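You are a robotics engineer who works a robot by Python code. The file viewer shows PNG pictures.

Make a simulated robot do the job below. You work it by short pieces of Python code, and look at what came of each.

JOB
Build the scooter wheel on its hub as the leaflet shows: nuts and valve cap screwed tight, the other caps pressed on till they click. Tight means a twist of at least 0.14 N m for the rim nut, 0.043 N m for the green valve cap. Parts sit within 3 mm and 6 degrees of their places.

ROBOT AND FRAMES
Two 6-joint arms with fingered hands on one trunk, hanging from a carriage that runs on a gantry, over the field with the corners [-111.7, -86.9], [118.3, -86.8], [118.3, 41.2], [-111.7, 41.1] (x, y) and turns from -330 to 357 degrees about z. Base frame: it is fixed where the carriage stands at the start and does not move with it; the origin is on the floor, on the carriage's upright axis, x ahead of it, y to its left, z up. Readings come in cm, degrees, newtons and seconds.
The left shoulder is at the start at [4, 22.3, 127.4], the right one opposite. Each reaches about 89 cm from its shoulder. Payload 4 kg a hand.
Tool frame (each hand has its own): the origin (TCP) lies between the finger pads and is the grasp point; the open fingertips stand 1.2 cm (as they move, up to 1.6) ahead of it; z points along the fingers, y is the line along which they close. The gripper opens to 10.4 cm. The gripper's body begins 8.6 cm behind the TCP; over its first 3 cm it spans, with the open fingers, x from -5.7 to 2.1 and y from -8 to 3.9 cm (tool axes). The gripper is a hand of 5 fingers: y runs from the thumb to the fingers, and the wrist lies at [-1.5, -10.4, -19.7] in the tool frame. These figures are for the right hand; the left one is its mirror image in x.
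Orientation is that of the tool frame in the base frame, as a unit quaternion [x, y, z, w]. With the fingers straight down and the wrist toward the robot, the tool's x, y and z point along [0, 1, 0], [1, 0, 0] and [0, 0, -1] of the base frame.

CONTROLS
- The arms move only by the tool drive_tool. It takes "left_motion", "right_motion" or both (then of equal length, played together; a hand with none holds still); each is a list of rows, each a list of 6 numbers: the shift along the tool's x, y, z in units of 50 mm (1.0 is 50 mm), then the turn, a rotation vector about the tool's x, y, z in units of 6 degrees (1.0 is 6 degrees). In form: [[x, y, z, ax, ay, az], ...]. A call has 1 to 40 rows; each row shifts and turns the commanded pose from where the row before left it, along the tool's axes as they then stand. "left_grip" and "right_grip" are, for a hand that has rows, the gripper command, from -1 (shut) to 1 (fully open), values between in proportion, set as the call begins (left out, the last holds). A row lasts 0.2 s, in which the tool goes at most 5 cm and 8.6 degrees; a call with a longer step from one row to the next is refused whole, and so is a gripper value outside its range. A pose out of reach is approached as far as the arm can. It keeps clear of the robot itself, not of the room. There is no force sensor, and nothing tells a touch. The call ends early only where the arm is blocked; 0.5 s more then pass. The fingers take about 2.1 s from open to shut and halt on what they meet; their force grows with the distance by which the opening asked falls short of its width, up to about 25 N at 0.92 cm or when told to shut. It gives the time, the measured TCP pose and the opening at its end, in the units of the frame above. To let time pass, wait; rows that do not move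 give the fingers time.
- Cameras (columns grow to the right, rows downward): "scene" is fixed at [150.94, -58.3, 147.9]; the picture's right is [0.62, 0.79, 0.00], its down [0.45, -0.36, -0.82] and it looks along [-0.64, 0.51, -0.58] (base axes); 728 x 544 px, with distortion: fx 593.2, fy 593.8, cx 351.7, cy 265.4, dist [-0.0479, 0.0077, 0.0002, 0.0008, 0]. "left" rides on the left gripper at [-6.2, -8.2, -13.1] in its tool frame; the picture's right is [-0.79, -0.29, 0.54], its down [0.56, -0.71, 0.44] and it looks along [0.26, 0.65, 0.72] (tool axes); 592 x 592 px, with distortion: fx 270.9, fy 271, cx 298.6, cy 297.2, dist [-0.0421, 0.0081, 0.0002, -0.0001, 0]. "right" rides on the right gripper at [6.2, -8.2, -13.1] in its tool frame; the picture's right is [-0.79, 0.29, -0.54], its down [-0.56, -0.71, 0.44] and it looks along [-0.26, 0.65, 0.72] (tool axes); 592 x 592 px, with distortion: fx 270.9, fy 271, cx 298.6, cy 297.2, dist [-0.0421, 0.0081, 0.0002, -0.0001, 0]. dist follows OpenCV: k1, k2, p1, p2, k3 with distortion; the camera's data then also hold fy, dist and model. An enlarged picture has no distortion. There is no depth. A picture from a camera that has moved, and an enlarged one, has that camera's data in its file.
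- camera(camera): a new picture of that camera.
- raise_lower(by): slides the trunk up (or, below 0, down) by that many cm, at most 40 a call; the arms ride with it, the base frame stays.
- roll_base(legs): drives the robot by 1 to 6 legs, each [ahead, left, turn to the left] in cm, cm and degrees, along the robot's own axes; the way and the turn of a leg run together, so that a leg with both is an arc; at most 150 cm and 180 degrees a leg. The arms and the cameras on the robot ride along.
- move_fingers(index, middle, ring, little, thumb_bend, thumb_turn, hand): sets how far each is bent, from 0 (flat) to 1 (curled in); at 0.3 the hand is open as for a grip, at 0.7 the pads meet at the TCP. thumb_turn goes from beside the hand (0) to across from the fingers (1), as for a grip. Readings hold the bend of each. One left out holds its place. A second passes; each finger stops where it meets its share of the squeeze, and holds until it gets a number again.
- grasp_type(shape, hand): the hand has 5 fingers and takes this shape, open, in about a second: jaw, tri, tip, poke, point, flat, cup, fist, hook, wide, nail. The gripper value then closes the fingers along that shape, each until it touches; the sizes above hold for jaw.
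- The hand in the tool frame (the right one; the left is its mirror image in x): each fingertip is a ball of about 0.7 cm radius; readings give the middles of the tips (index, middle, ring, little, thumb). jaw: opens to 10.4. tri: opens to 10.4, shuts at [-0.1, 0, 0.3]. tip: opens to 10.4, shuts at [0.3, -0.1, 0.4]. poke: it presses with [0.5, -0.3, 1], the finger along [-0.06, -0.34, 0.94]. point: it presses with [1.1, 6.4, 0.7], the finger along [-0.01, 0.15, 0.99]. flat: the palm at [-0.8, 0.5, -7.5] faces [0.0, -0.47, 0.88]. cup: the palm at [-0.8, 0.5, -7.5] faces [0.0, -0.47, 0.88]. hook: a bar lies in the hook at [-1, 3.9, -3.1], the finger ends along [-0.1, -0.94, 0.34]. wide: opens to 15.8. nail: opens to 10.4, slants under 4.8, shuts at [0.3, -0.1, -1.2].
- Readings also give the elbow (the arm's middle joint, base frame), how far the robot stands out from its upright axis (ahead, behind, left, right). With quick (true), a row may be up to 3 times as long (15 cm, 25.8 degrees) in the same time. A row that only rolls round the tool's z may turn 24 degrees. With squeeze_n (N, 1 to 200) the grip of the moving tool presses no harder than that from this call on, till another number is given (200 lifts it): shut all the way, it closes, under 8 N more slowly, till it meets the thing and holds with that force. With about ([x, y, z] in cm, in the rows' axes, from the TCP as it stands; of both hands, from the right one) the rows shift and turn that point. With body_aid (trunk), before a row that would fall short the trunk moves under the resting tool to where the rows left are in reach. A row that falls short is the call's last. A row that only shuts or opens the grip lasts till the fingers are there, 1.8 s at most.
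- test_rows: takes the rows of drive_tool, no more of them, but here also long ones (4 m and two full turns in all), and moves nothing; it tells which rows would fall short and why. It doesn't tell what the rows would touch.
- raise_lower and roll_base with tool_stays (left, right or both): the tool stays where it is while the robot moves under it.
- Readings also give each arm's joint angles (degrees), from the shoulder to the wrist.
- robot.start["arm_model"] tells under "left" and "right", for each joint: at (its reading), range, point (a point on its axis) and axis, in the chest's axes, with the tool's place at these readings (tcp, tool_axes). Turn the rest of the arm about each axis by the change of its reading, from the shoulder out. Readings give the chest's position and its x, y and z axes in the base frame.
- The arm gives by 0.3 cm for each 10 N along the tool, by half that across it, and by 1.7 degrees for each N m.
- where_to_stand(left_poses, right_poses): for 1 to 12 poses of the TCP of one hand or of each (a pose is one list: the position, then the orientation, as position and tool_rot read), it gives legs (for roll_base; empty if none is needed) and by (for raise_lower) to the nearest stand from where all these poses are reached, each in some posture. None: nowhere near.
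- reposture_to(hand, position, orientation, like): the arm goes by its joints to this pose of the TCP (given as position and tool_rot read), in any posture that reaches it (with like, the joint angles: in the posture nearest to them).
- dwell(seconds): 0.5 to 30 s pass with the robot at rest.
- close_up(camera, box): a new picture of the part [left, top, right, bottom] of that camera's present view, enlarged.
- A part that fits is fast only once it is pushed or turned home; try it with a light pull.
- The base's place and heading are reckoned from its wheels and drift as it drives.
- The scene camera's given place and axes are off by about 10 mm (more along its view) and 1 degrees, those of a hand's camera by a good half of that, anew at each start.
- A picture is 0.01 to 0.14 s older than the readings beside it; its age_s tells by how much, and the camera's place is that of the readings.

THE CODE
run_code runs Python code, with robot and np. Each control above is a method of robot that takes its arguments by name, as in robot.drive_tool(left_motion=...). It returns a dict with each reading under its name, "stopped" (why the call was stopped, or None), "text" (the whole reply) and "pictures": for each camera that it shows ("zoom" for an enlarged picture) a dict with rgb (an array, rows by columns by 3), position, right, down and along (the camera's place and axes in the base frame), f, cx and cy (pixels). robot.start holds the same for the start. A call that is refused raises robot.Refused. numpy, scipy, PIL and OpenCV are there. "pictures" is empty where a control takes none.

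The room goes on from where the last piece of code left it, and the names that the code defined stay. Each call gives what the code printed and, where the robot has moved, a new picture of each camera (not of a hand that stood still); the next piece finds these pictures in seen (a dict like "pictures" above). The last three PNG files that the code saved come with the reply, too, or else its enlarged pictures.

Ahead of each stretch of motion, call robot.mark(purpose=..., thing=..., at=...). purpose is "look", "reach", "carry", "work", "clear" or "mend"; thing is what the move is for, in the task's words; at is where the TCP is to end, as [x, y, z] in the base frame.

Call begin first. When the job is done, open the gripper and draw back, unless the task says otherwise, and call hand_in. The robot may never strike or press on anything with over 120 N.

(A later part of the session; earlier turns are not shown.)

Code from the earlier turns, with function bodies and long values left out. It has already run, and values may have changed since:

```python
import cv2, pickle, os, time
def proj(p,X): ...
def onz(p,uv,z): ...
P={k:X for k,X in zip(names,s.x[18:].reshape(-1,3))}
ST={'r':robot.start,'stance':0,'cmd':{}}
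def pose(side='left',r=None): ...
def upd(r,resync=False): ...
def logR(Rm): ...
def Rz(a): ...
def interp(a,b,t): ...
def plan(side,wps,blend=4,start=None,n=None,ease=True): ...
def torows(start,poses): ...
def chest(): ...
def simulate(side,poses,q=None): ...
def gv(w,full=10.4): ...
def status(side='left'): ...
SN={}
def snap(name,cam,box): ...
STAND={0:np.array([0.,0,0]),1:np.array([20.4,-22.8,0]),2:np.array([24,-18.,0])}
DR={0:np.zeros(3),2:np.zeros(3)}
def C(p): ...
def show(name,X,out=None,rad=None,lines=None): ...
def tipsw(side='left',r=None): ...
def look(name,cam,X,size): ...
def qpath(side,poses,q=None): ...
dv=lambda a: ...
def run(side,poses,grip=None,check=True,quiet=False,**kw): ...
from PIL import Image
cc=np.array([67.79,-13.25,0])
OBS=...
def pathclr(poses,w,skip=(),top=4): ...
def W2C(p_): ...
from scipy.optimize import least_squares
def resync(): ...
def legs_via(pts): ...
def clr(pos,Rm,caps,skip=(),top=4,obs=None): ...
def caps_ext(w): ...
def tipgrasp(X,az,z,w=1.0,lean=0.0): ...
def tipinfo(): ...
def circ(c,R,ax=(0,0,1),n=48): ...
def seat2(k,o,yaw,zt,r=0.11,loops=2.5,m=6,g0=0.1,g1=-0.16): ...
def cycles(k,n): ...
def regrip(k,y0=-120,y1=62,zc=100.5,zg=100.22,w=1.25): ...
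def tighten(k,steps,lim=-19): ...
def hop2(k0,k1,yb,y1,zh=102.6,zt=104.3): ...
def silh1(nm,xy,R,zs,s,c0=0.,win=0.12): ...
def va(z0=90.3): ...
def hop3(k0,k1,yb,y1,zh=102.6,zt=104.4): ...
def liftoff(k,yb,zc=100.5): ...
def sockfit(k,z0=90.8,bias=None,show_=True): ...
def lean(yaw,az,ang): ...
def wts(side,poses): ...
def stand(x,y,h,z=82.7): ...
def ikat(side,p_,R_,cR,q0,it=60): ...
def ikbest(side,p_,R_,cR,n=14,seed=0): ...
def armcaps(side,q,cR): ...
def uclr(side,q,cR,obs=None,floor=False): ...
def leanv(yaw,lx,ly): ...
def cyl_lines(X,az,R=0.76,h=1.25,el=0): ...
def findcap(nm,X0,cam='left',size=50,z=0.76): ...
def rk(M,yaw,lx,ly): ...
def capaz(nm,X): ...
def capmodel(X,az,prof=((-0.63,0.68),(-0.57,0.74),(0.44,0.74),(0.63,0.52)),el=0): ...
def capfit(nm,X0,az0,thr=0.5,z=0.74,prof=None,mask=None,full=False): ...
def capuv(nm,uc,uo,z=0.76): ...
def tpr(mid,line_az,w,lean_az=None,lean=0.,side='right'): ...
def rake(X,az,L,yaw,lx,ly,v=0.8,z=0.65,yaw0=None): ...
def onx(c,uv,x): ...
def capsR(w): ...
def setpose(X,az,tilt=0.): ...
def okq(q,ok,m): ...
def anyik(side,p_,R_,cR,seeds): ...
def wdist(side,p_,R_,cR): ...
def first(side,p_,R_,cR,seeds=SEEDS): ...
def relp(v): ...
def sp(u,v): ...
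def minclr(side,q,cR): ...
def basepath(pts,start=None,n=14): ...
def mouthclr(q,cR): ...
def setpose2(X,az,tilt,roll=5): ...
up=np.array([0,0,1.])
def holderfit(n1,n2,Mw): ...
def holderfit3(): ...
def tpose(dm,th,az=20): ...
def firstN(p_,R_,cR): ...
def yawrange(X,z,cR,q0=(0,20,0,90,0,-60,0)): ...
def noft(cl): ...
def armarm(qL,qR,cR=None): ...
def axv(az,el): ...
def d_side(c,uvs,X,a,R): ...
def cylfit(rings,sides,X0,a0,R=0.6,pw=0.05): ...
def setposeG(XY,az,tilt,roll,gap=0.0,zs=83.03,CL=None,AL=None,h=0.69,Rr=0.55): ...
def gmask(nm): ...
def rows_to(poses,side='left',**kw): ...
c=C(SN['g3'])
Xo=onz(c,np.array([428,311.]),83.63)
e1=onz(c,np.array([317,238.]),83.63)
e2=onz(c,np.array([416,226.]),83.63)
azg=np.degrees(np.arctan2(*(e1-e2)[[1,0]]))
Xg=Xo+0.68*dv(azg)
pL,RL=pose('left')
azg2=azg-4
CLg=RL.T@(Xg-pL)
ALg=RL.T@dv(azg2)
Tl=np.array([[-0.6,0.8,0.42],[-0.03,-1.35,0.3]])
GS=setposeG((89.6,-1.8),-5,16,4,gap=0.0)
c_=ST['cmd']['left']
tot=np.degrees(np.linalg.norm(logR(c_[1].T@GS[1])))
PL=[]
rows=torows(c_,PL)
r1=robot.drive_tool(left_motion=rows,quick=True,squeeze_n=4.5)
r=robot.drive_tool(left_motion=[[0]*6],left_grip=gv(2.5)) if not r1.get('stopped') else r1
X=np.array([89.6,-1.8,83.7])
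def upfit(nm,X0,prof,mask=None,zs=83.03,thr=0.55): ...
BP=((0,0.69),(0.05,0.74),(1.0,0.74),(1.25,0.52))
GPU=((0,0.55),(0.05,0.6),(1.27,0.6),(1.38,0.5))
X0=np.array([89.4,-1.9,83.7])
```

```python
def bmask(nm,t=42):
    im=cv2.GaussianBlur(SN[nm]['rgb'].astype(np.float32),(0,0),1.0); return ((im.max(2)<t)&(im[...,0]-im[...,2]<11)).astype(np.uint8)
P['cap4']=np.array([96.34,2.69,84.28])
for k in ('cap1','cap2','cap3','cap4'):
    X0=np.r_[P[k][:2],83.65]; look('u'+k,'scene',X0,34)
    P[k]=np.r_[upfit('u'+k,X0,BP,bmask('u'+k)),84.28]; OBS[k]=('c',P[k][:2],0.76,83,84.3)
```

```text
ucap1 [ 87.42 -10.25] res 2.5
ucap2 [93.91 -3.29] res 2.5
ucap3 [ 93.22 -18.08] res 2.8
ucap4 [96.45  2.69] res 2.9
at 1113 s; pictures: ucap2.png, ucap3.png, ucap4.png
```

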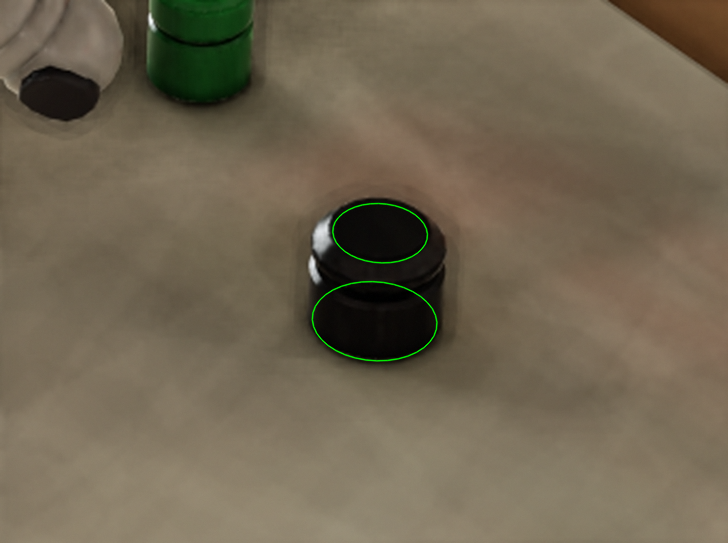

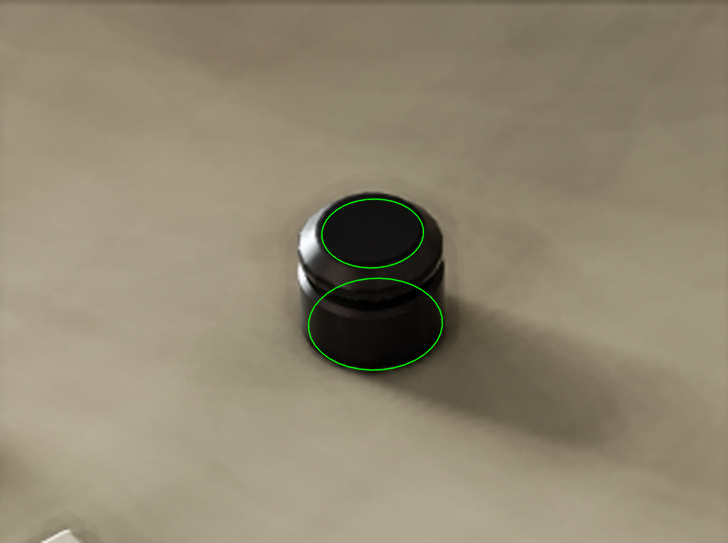

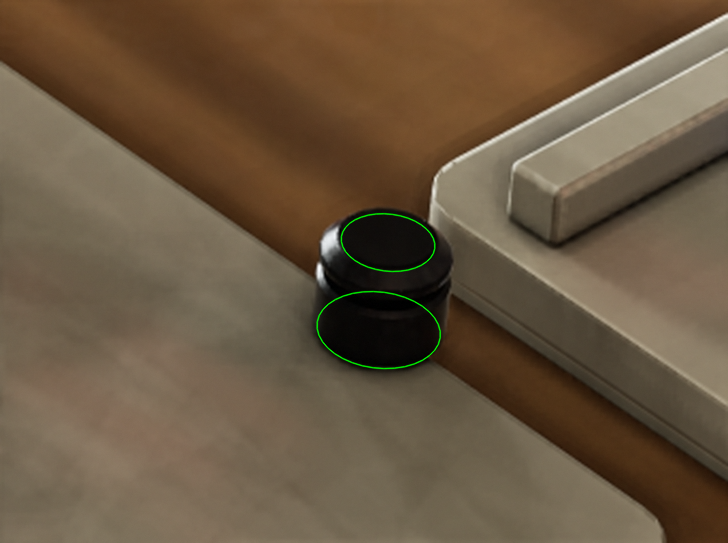

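```python
BP=((0,0.69),(0.05,0.75),(1.05,0.76),(1.32,0.54))
for k in ('cap1','cap2','cap3','cap4'): P[k]=np.r_[upfit('u'+k,np.r_[P[k][:2],83.65],BP,bmask('u'+k)),84.35]; OBS[k]=('c',P[k][:2],0.76,83,84.35)
def pickpose(X,laz,z=83.92,w=1.3,sh=0.17):
    p_,R_=tipgrasp(X,laz,z,w); return W2C(p_-sh*dv(laz)),R_
c_=ST['cmd']['left']
for laz in (-45,-60,-75): g_=pickpose(P['cap4'],laz); print(laz,firstN(*g_,chest()),clr(*g_,caps_ext(2.7),skip=('cap4',),top=3))
LAZ=-60; g_=pickpose(P['cap4'],LAZ)
WL=[(c_[0]+[-0.7,0.05,1.9],c_[1],1.0,8.3),(g_[0]+[-0.5,0,3.0],g_[1],2.0,8.3),(g_[0]+[0,0,1.4],g_[1],1.2),(g_[0]+[0,0,0.05],g_[1],0.7)]
PL=plan('left',WL,blend=1.0); print(len(PL),simulate('left',PL),pathclr(PL,2.5)); print([q.round().tolist() for q,ok in qpath('left',PL)])
```

```text
ucap1 [ 87.44 -10.26] res 1.5
ucap2 [93.93 -3.31] res 2.5
ucap3 [ 93.24 -18.09] res 2.9
ucap4 [96.47  2.66] res 2.4
-45 [-16.   1.   0. 106.  20. -55. -29.] [(0.0, 'tray2', 'th'), (0.32, 'tray', 'idx'), (1.11, 'table', 'th')]
-60 [-13.   6.   0. 105.  33. -62. -43.] [(-0.37, 'tray2', 'th'), (0.32, 'tray', 'idx'), (1.11, 'table', 'th')]
-75 [ -9.  10.   0. 102.  42. -70. -57.] [(-0.44, 'tray2', 'th'), (0.32, 'tray', 'idx'), (1.11, 'table', 'th')]
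13 {'ok': True, 'margin': np.float64(23.1), 'jump': np.float64(16.1), 'elbow_z': 108, 'q': array([-13.,   6.,   0., 105.,  33., -62., -43.])} [(-0.29, 'tray2', 'th'), (0.37, 'tray', 'idx'), (0.51, 'cap4', 'th'), (0.53, 'green', 'th')]
[[-36.0, 3.0, 0.0, 112.0, 73.0, -32.0, -136.0], [-37.0, 3.0, 0.0, 114.0, 71.0, -33.0, -133.0], [-36.0, 1.0, 0.0, 117.0, 60.0, -35.0, -118.0], [-34.0, 0.0, 0.0, 118.0, 49.0, -38.0, -101.0], [-31.0, 0.0, 0.0, 118.0, 41.0, -42.0, -87.0], [-28.0, 1.0, 0.0, 117.0, 36.0, -48.0, -74.0], [-24.0, 2.0, 0.0, 116.0, 32.0, -53.0, -63.0], [-20.0, 4.0, 0.0, 115.0, 31.0, -58.0, -53.0], [-16.0, 6.0, 0.0, 113.0, 31.0, -64.0, -43.0], [-14.0, 7.0, 0.0, 109.0, 32.0, -65.0, -41.0], [-13.0, 6.0, 0.0, 107.0, 32.0, -63.0, -42.0], [-13.0, 6.0, 0.0, 106.0, 33.0, -62.0, -43.0], [-13.0, 6.0, 0.0, 105.0, 33.0, -62.0, -43.0]]
at 1113 s; pictures: ucap2.png, ucap3.png, ucap4.png
```

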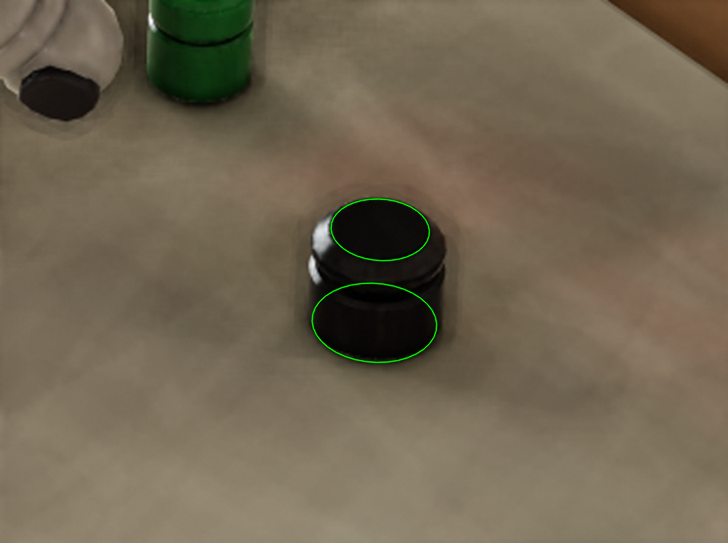

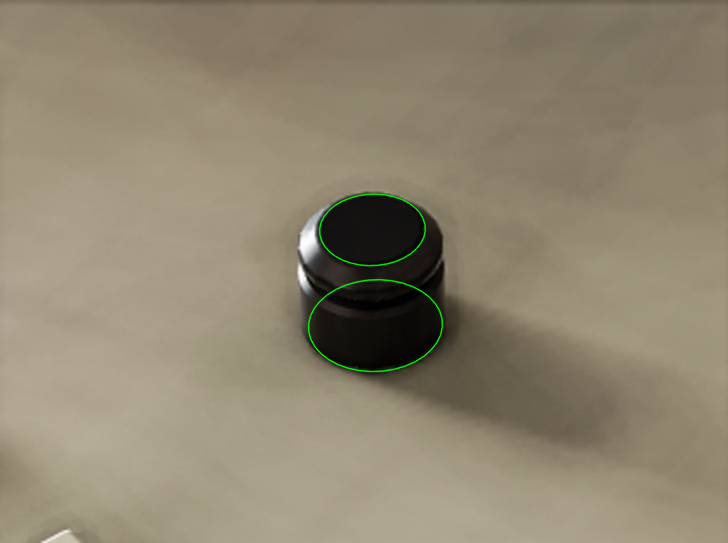

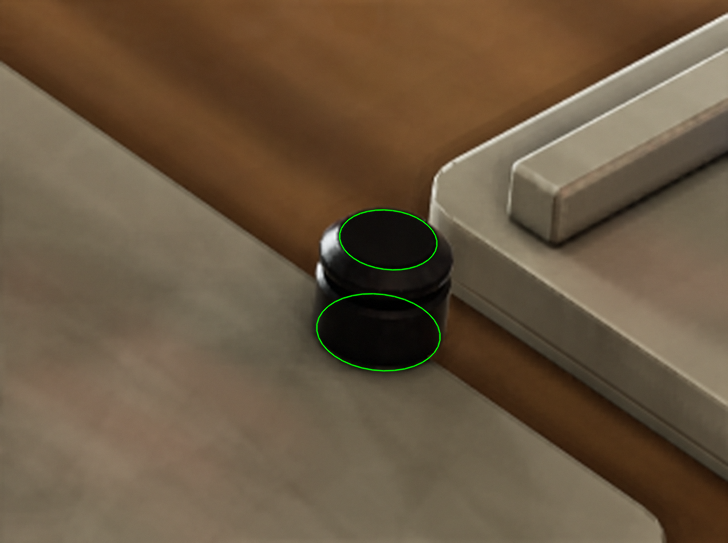

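```python
P['cap4'][:2]=(96.42,2.66)
LAZ=-30; g_=pickpose(P['cap4'],LAZ,sh=0.07)
WL=[(c_[0]+[-0.7,0.05,1.9],c_[1],1.0,8.3),(g_[0]+[-0.5,0,3.0],g_[1],2.0,8.3),(g_[0]+[0,0,1.4],g_[1],1.2),(g_[0]+[0,0,0.05],g_[1],0.7)]
PL=plan('left',WL,blend=1.0); print(len(PL),simulate('left',PL),pathclr(PL,2.5))
robot.mark(purpose='reach',thing='black nut cap',at=list(map(float,g_[0])))
run('left',PL)
def pickcheck(k):
    tw=np.array(tipsw('left'))[[0,4]]; X0=np.r_[P[k][:2],83.65]; print('tips',tw.round(2))
    look('pl','left',X0,80); show('pl',[*tw],rad=0.65,lines=[circ(np.r_[P[k][:2],83.03],0.72,up),circ(P[k],0.54,up)]); look('ps','scene',X0,44); look('pr','right',X0,50)
pickcheck('cap4')
```

```text
15 {'ok': True, 'margin': np.float64(15.1), 'jump': np.float64(14.2), 'elbow_z': 109, 'q': array([-17.,  -5.,   0., 106.,   5., -49., -13.])} [(0.37, 'tray', 'idx'), (0.41, 'cap4', 'th'), (0.53, 'green', 'th'), (0.54, 'tray2', 'th')]
left t 1116.5 pos [96.69  2.91 84.35] yaw -15.3 dev [-0.02 -0.01 -0.04] rot dev [-0.08 -0.14  0.03] w 2.5 q [-18.  -5.   0. 106.   5. -49. -13.] chest z 142.16
tips [[98.29  1.73 84.02]
 [94.82  3.45 83.91]]
at 1117 s; pictures: scene, left, pl.png, ps.png, pr.png
```

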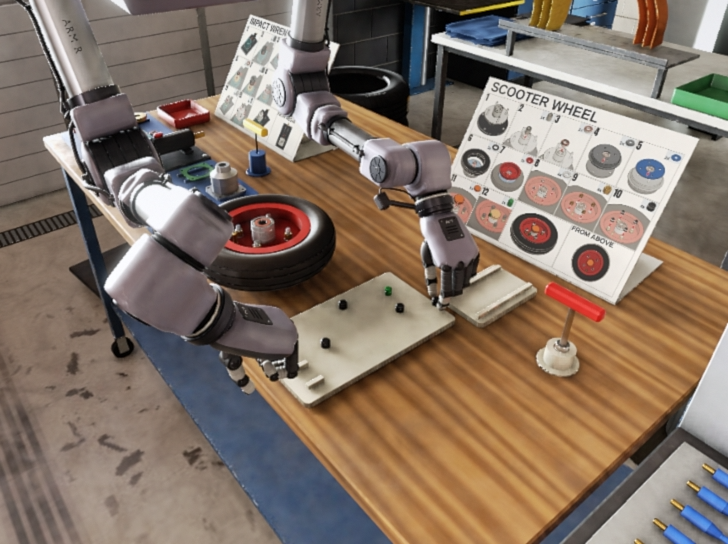

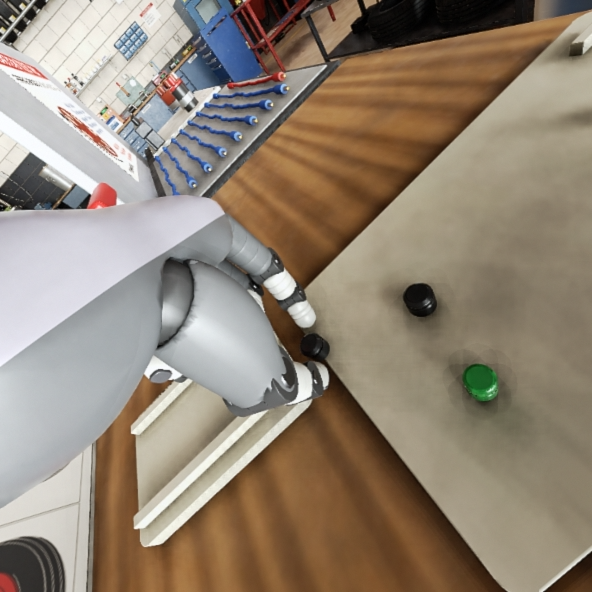

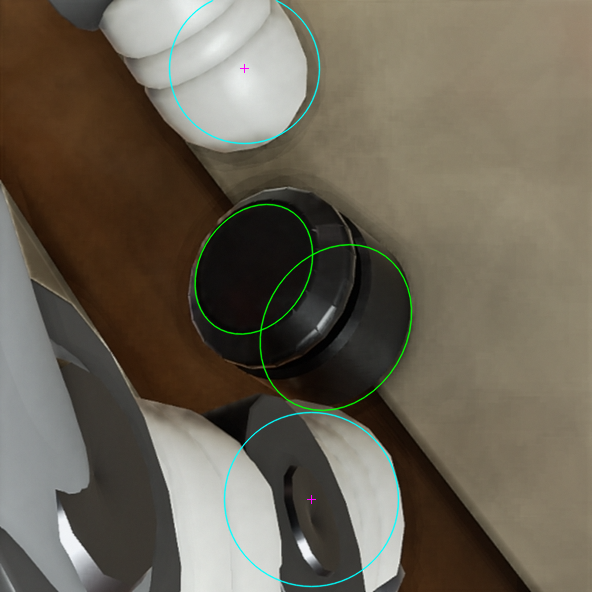

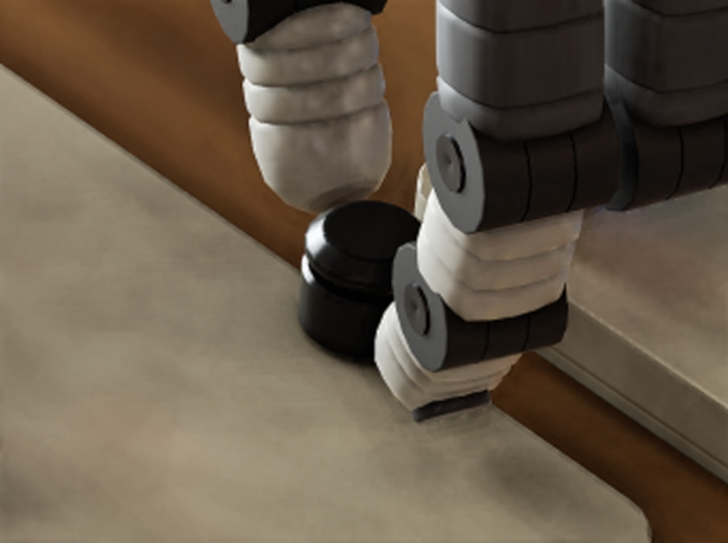

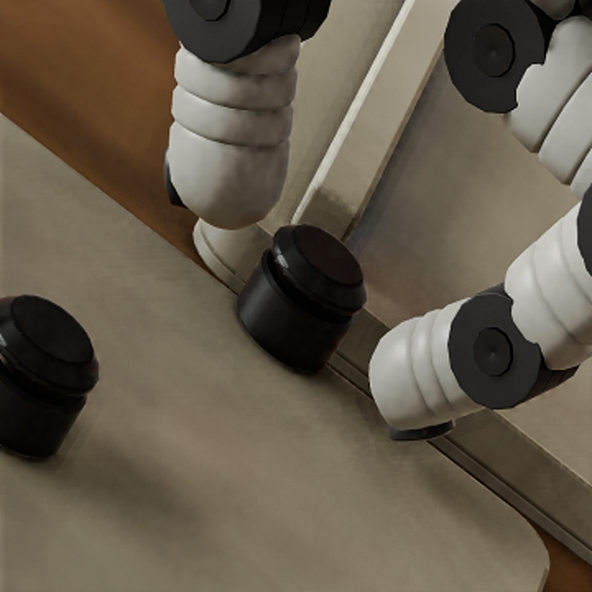

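```python
c_=ST['cmd']['left']
rows_to([(c_[0]+[0,0,-0.05],c_[1])]*4,left_grip=gv(0.6),squeeze_n=6); status(); tipinfo()
pickcheck('cap4')
```

```text
left t 1118.3 pos [96.71  2.92 84.24] yaw -15.3 dev [-0.  -0.  -0.1] rot dev [-0.08 -0.14  0.03] w 1.35 q [-18.  -5.   0. 106.   5. -49. -13.] chest z 142.16
tips [[-0.68, 1.15, 0.39], [0.1, -1.2, 0.27]] dist 2.48 z [83.92 83.91]
tips [[97.66  1.95 83.92]
 [95.59  3.32 83.91]]
at 1118 s; pictures: scene, left, pl.png, ps.png, pr.png
```

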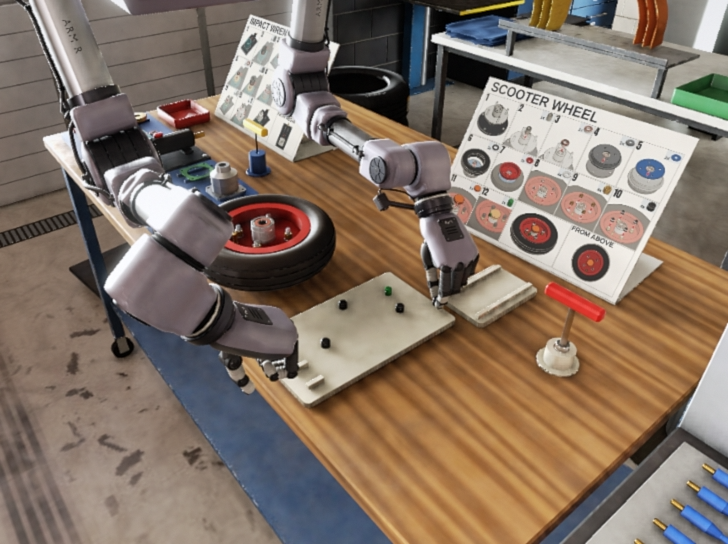

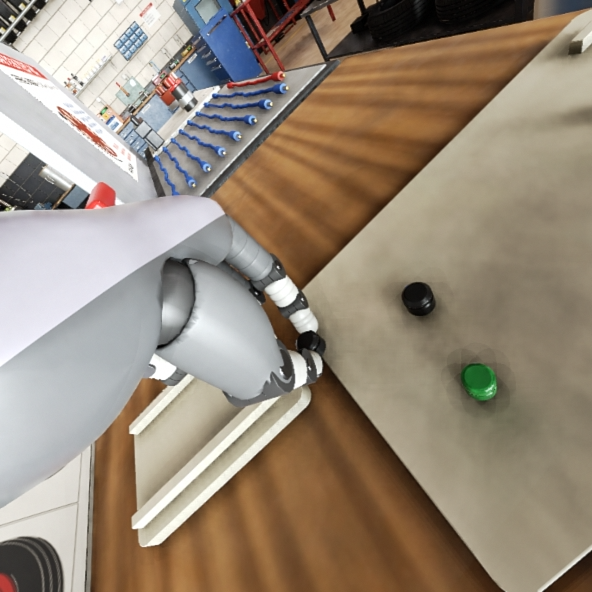

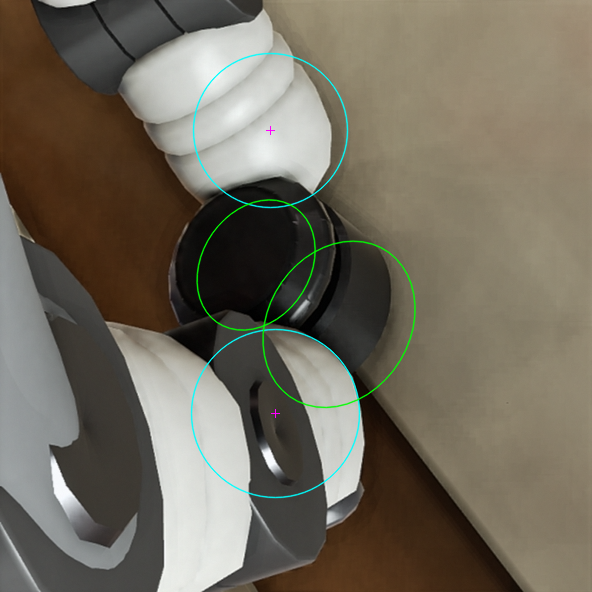

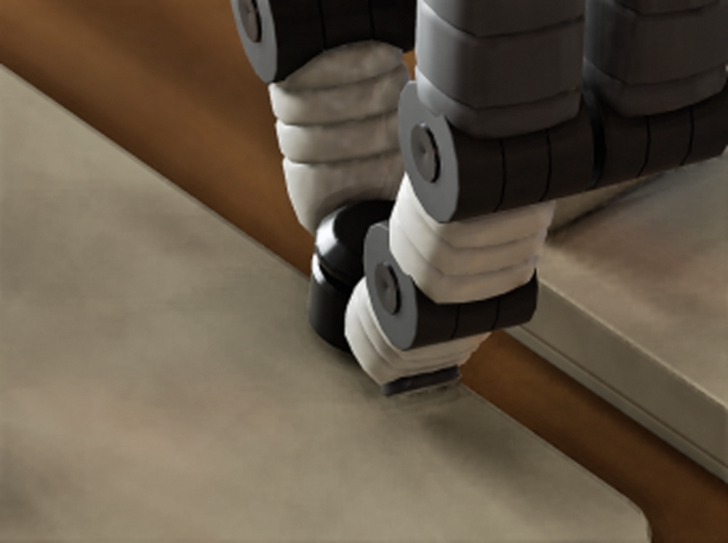

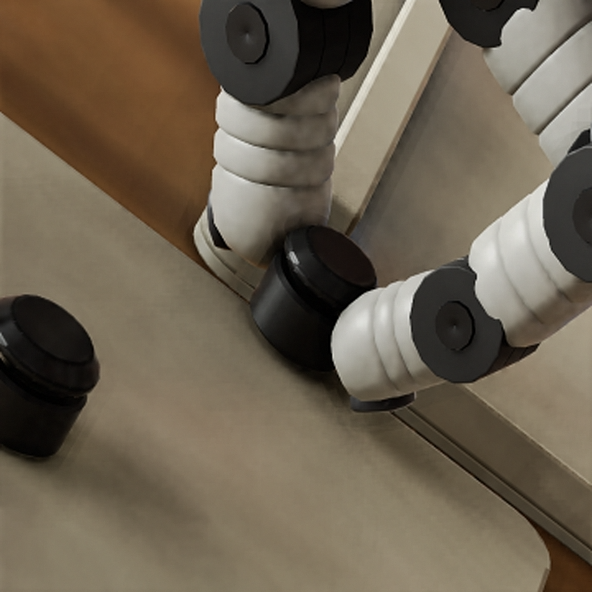

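```python
c_=ST['cmd']['left']
robot.mark(purpose='carry',thing='black nut cap',at=[64.8,-16.2,91.9])
PL=plan('left',[(c_[0]+[0,0,2.0],c_[1],1.0),(np.array([94.5,9.5,92.5]),Rz(5)@c_[1],2.5)],blend=2); print(simulate('left',PL),pathclr(PL[2:],1.3,skip=('cap4',)))
run('left',PL); tipinfo()
pts_=[(22,-19.5,-50)]; B=basepath(pts_); qL=np.array(ST['r']['left_joint angles']); qR=np.array(ST['r']['right_joint angles'])
print([min(minclr(s_,q_,stand(*b,147.2)) for b in B) for s_,q_ in (('left',qL),('right',qR))],min(b[1] for b in B))
X=np.array(tipsw('left'))[[0,4]].mean(0); look('pl','left',X,80)
```

```text
{'ok': True, 'margin': np.float64(18.2), 'jump': np.float64(4.0), 'elbow_z': 109, 'q': array([-24.,   8.,   0., 124.,   8., -59.,   1.])} [(2.49, 'tray2', 'th'), (3.2, 'tray', 'idx'), (4.0, 'table', 'th'), (6.35, 'cap2', 'idx')]
left t 1120.2 pos [94.3   9.37 92.46] yaw -10.5 dev [-0.2  -0.13 -0.04] rot dev [ 0.05 -0.2  -0.24] w 1.35 q [-25.   8.   0. 124.   8. -59.   1.] chest z 142.16
tips [[-0.68, 1.15, 0.39], [0.1, -1.2, 0.27]] dist 2.48 z [92.14 92.13]
[(4.7, 'th', 'tyre'), (13.2, 'fore', 'pillar')] -21.022381568997282
at 1120 s; pictures: scene, left, pl.png
```

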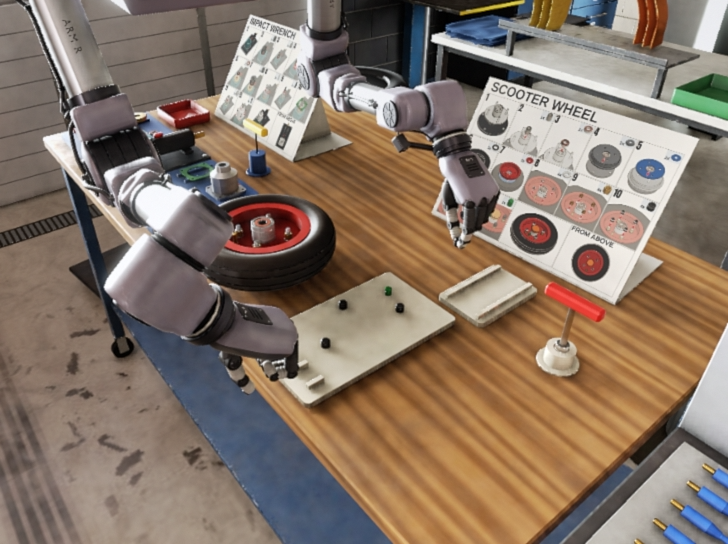

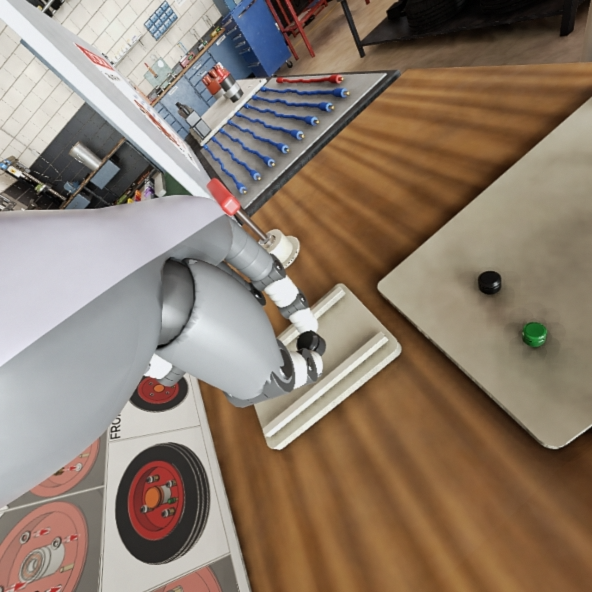

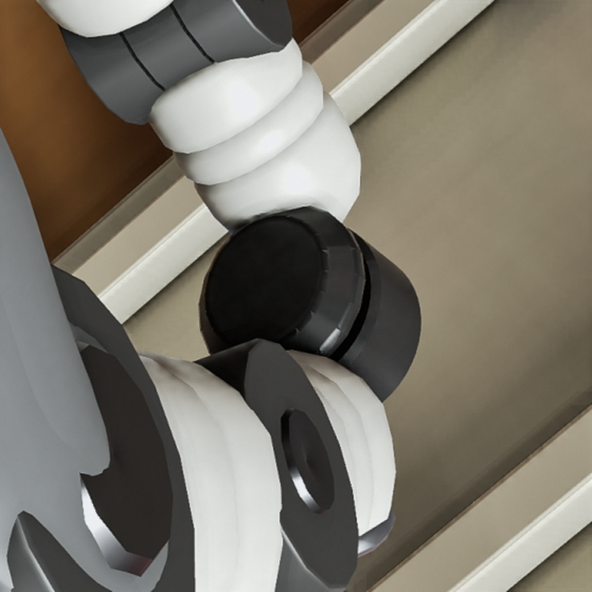

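```python
r=robot.raise_lower(by=5); upd(r)
r=robot.roll_base(legs=legs_via(pts_)); upd(r); print(r['robot x, y, heading'],r['chest position']); resync()
ST['stance']=19; STAND[19]=np.r_[r['chest position'][:2],0]; DR[19]=np.zeros(3)
status('left'); status('right'); tipinfo()
look('r1','right',np.r_[cc[:2],90.5],110); show('r1',[P['stud_'+k] for k in 'abcd']+[P['valve']],rad=0.35)
look('s1','scene',np.r_[cc[:2],90.5],100); show('s1',[P['stud_'+k] for k in 'abcd']+[P['valve']],rad=0.35)
```

```text
[21.44, -19.7, -49.8] [21.4, -19.39, 147.03]
left t 1123.6 pos [ 65.96 -27.64  97.4 ] yaw -53.8 dev [-0.14  0.02 -0.09] rot dev [-0.04 -0.05  0.05] w 1.35 q [-25.   8.   0. 124.   8. -59.   0.] chest z 147.03
right t 1123.6 pos [ 41.79 -63.45  97.11] yaw 39.9 dev [-0.07  0.13 -0.09] rot dev [ 0.02  0.16 -0.07] w 2.71 q [  17.   -6.    0.   89.   32. -102.  -80.] chest z 147.03
tips [[-0.68, 1.15, 0.39], [0.08, -1.16, 0.17]] dist 2.44 z [97.08 97.17]
at 1124 s; pictures: scene, right, left, r1.png, s1.png
```

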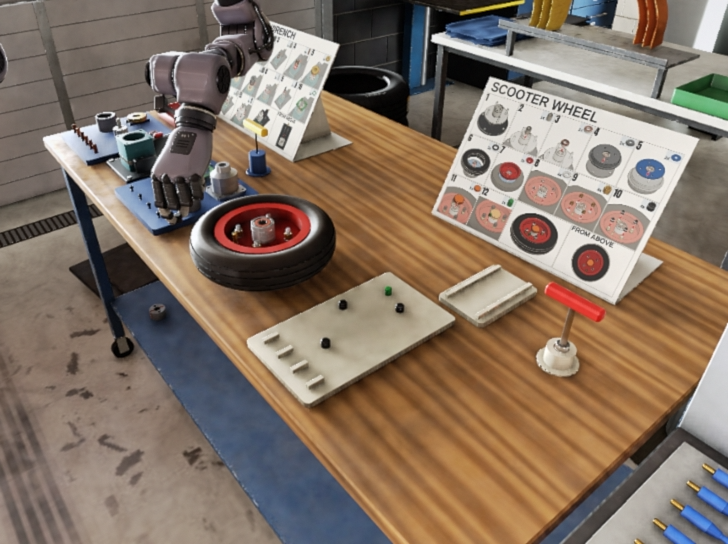

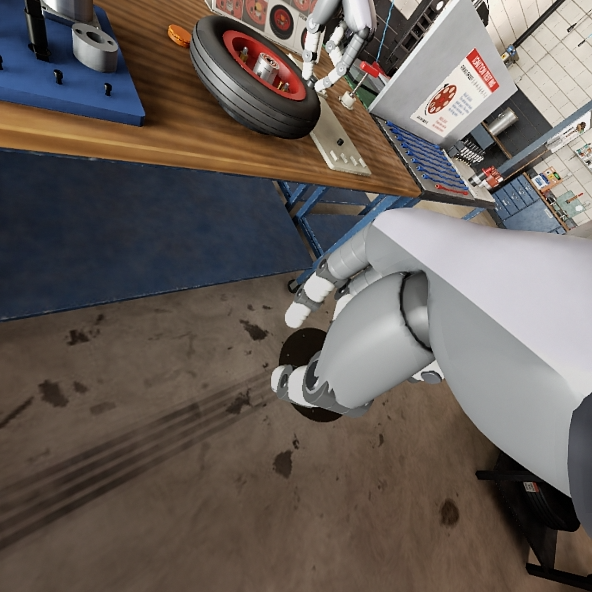

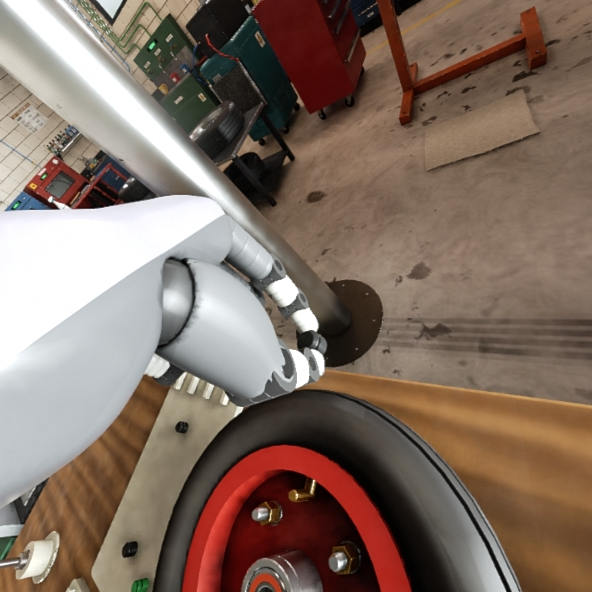

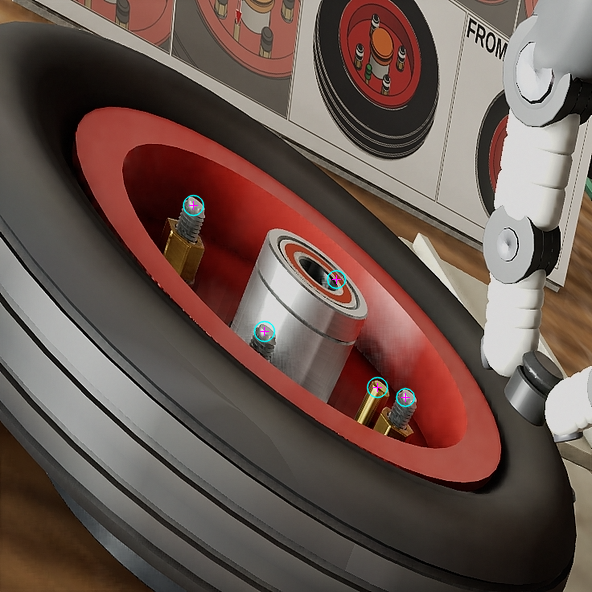

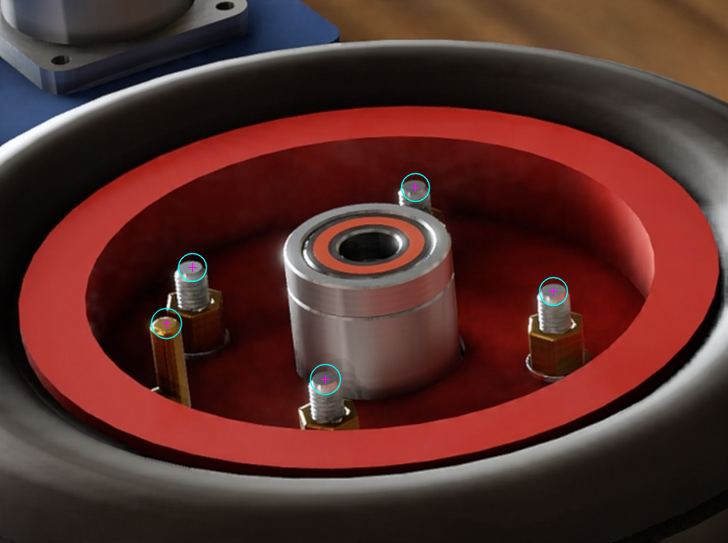

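```python
def capcarry(k,az,zb=91.0,first=None,via=None,hp=0.88):
    T_=np.array(ST['r']['left_fingertips'])[[0,4]]; nl=T_.mean(0); c_=ST['cmd']['left']
    _,R_=tipgrasp(P[k],az,92.0,1.3); hv=W2C(np.r_[P[k][:2],zb+hp]-R_@nl); W_=[]
    if c_[0][2]<92:
        W_=[(c_[0]+[0,0,2.5],c_[1],1.2),(np.r_[c_[0][:2]*0.8+hv[:2]*0.2,94.5] if via is None else via,interp(c_,(hv,R_),0.4)[1],2.6,8.4)]
    W_+=[(hv+[0,0,2.0],R_,2.6,8.4),(hv,R_,0.7)]
    P_=plan('left',W_,blend=2.5); print(len(P_),simulate('left',P_),pathclr(P_[3:],1.3)); return P_
OBS.pop('cap4')
PL=capcarry('stud_a',-67)
run('left',PL); tipinfo()
def caplook(k):
    X=np.r_[P[k][:2],91.2]; look('cl','left',np.array(tipsw('left'))[[0,4]].mean(0),80); look('cr','right',X,40); look('cs','scene',X,40)
caplook('stud_a')
```

```text
8 {'ok': True, 'margin': np.float64(19.5), 'jump': np.float64(5.5), 'elbow_z': 115, 'q': array([-43.,  24.,   0., 118.,   9., -34.,  15.])} [(0.9, 'studa', 'th'), (1.51, 'rlip', 'idx'), (1.54, 'nuta', 'th'), (1.57, 'valve', 'idx')]
left t 1125.7 pos [ 64.82 -16.32  92.11] yaw -52.5 dev [ 0.02 -0.04 -0.05] rot dev [-0.12 -0.19 -0.24] w 1.35 q [-44.  24.   0. 118.   8. -34.  15.] chest z 146.98
tips [[-0.68, 1.15, 0.39], [0.08, -1.16, 0.17]] dist 2.44 z [91.79 91.88]
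at 1126 s; pictures: scene, left, cl.png, cr.png, cs.png
```

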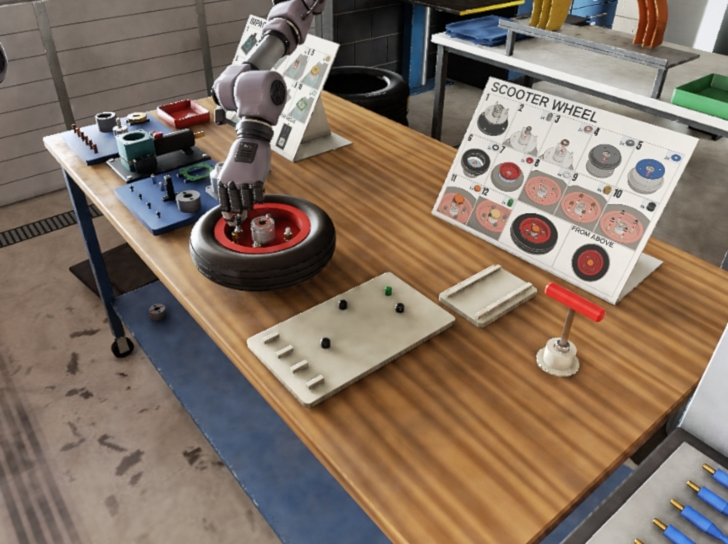

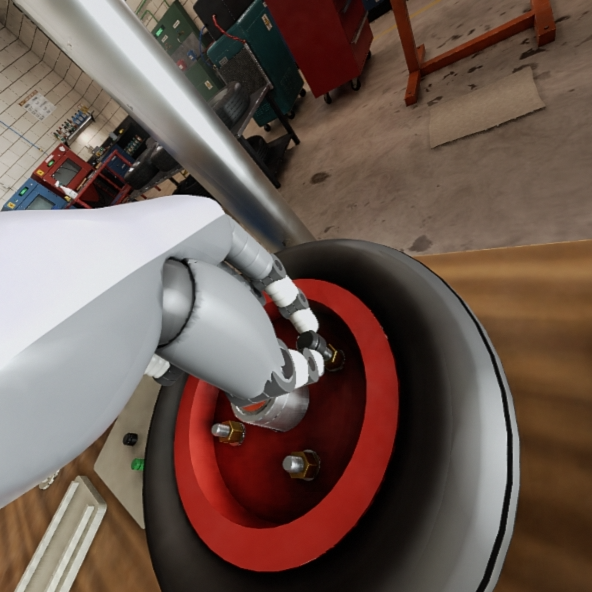

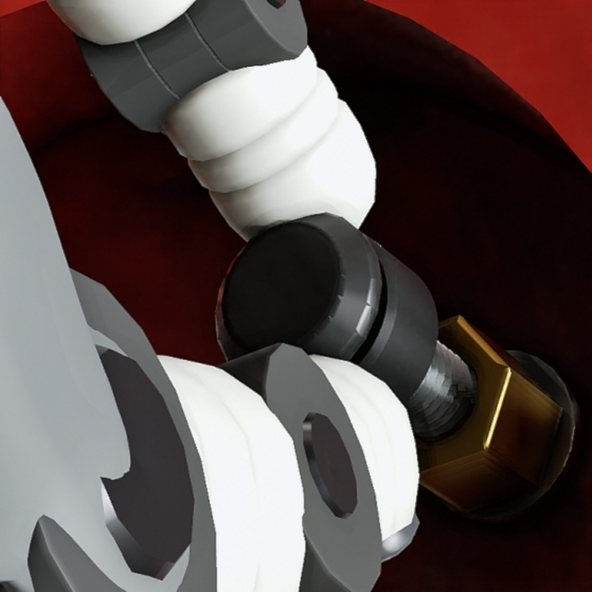

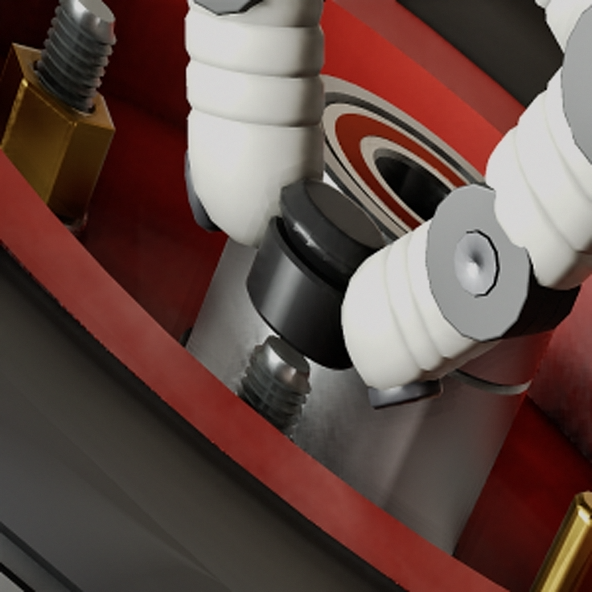

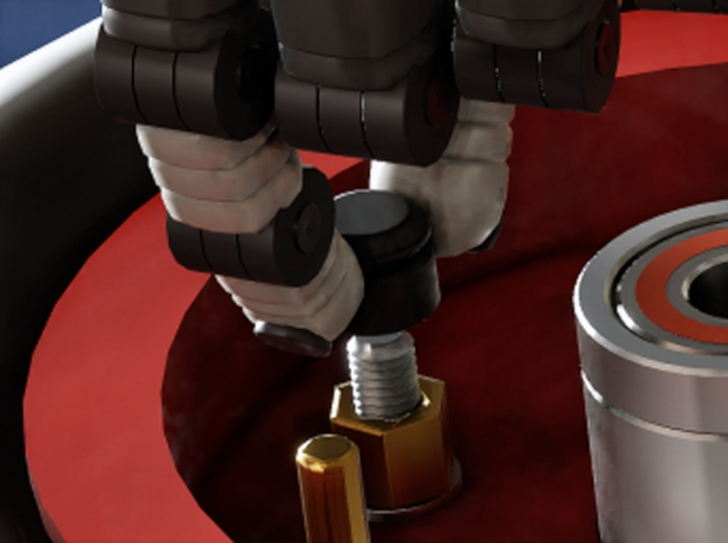

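```python
def capover(k,Xb,a,nms=('cl','cr','cs'),prof=None):
    prof=prof or BP
    for nm in nms: show(nm,[],out=nm+'o',lines=[circ(Xb+h*a,R_,a) for h,R_ in prof[1:]]+[circ(P[k],0.26,up),circ(P[k]-[0,0,0.16],0.4,up),circ(np.r_[P[k][:2],89.6],0.44,up)])
Xm=np.array(tipsw('left'))[[0,4]].mean(0); Xb=Xm-[0,0,0.88]; print(Xb-P['stud_a'])
capover('stud_a',Xb,up)
```

```text
[ 0.02 -0.04  0.38]
at 1126 s; pictures: clo.png, cro.png, cso.png
```

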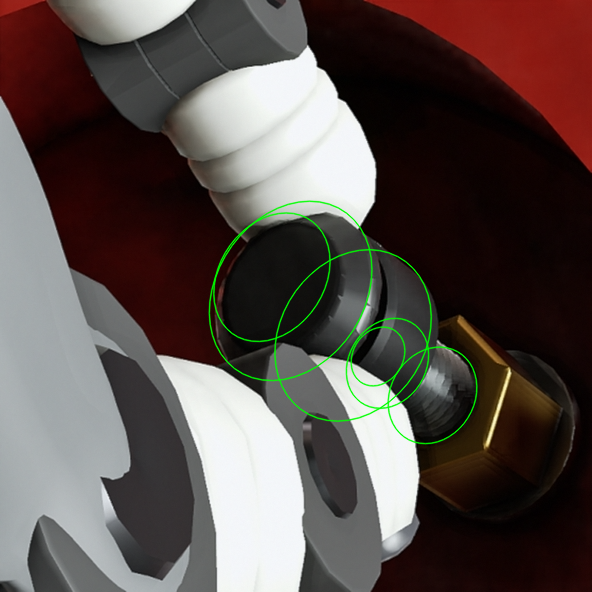

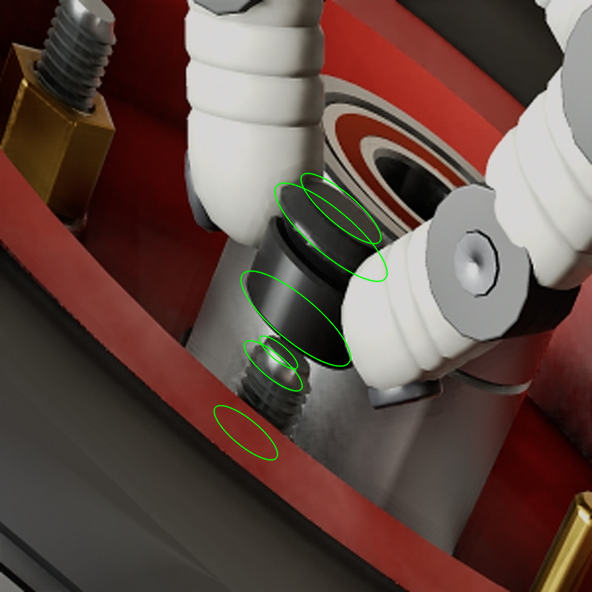

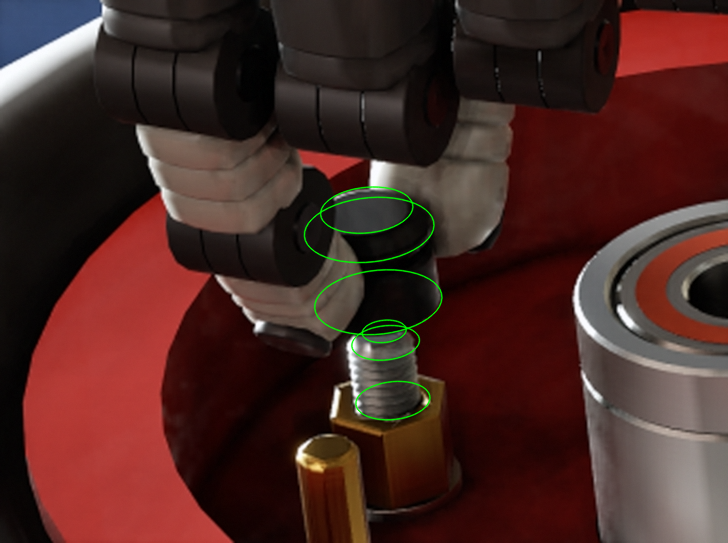

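```python
c_=ST['cmd']['left']
rows_to([(c_[0]+[0,0.02,-z],c_[1]) for z in (0.25,0.5,0.75,1.0)]); status(); tipinfo()
caplook('stud_a')
Xm=np.array(tipsw('left'))[[0,4]].mean(0); Xb=Xm-[0,0,0.88]; print(Xb-P['stud_a'])
capover('stud_a',Xb,up)
```

```text
left t 1127.5 pos [ 64.77 -16.35  91.31] yaw -52.5 dev [-0.03 -0.09  0.15] rot dev [-0.12 -0.19 -0.24] w 1.24 q [-43.  23.   0. 116.   9. -33.  13.] chest z 146.98
tips [[-0.69, 1.2, 0.29], [0.08, -1.2, 0.32]] dist 2.52 z [91.09 90.93]
[-0.03 -0.08 -0.44]
at 1127 s; pictures: scene, left, clo.png, cro.png, cso.png
```

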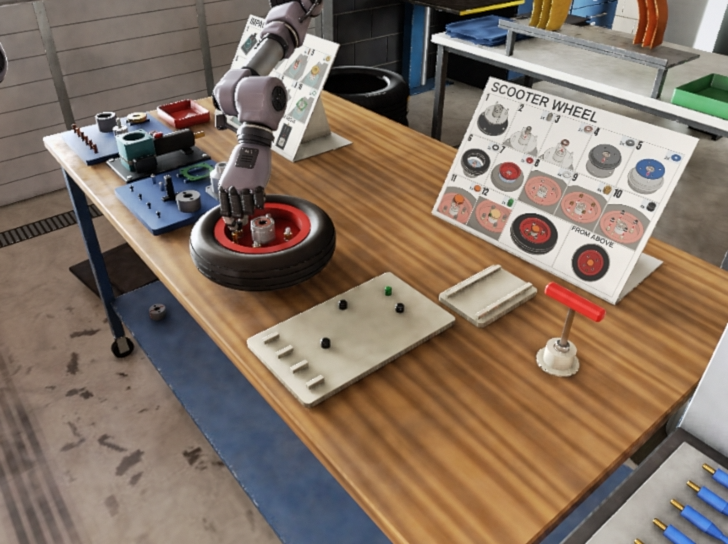

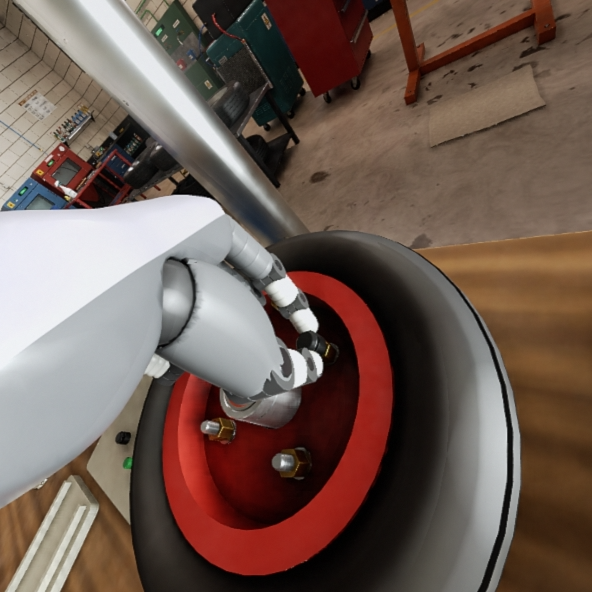

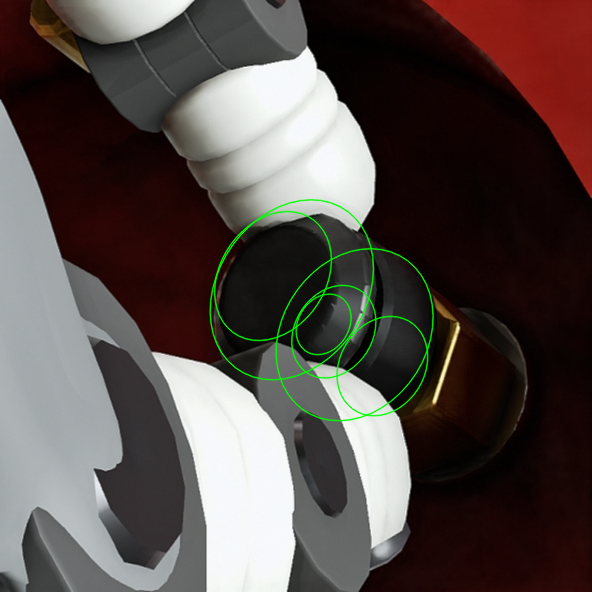

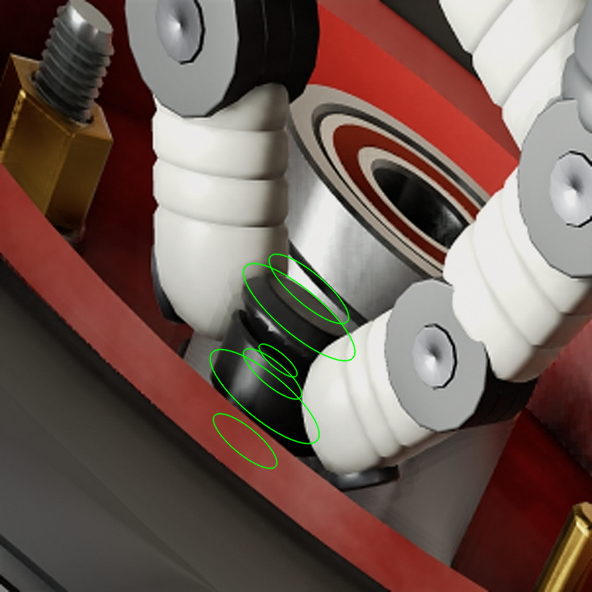

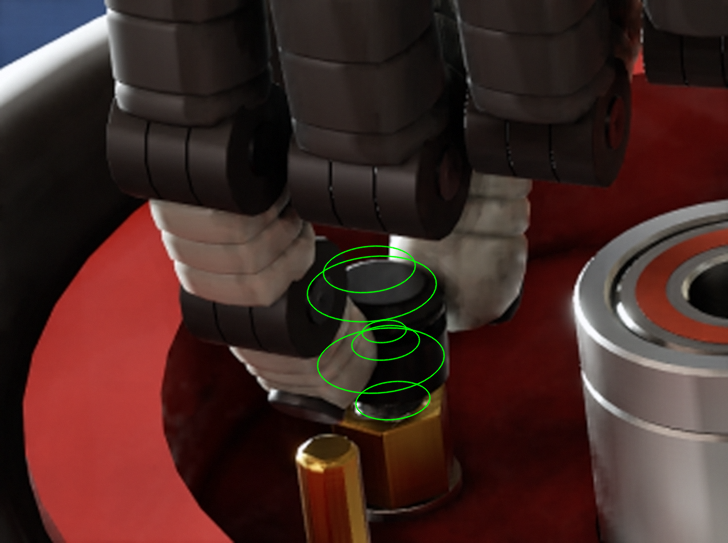

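```python
def capz(k,zs=(89.6,89.75,89.9),nms=('cr','cs'),prof=None):
    cols=[(0,255,0),(255,255,0),(255,0,255)]
    for nm in nms:
        im=SN[nm]['rgb'].copy(); im=(255*(im/255.)**0.7).astype(np.uint8); c=C(SN[nm])
        for z,col in zip(zs,cols):
            h,R_=(prof or BP)[-1]; cv2.polylines(im,[np.round(proj(c,circ(np.r_[P[k][:2],z+h],R_,up))*16).astype(np.int32)],False,col,1,cv2.LINE_AA,4)
        Image.fromarray(im).save(nm+'o.png')
def caplook(k,z=90.4):
    X=np.r_[P[k][:2],z]; look('cl','left',X,70); look('cr','right',X,28); look('cs','scene',X,26)
c_=ST['cmd']['left']
robot.mark(purpose='work',thing='black nut cap',at=list(map(float,c_[0]-[0,0,0.7])))
rows_to([(c_[0]+[-0.3*max(z-0.3,0),0,-z],c_[1]) for z in (0.2,0.35,0.5,0.62)],squeeze_n=10); status(); tipinfo()
caplook('stud_a'); capz('stud_a')
```

```text
left t 1128.6 pos [ 64.75 -16.47  90.83] yaw -52.5 dev [ 0.05 -0.21  0.29] rot dev [ 0.03 -0.27 -0.24] w 1.33 q [-42.  22.   0. 116.   9. -32.  12.] chest z 146.99
tips [[-0.6, 1.15, 0.25], [0.14, -1.15, 0.2]] dist 2.42 z [90.64 90.57]
at 1129 s; pictures: scene, left, cs.png, cro.png, cso.png
```

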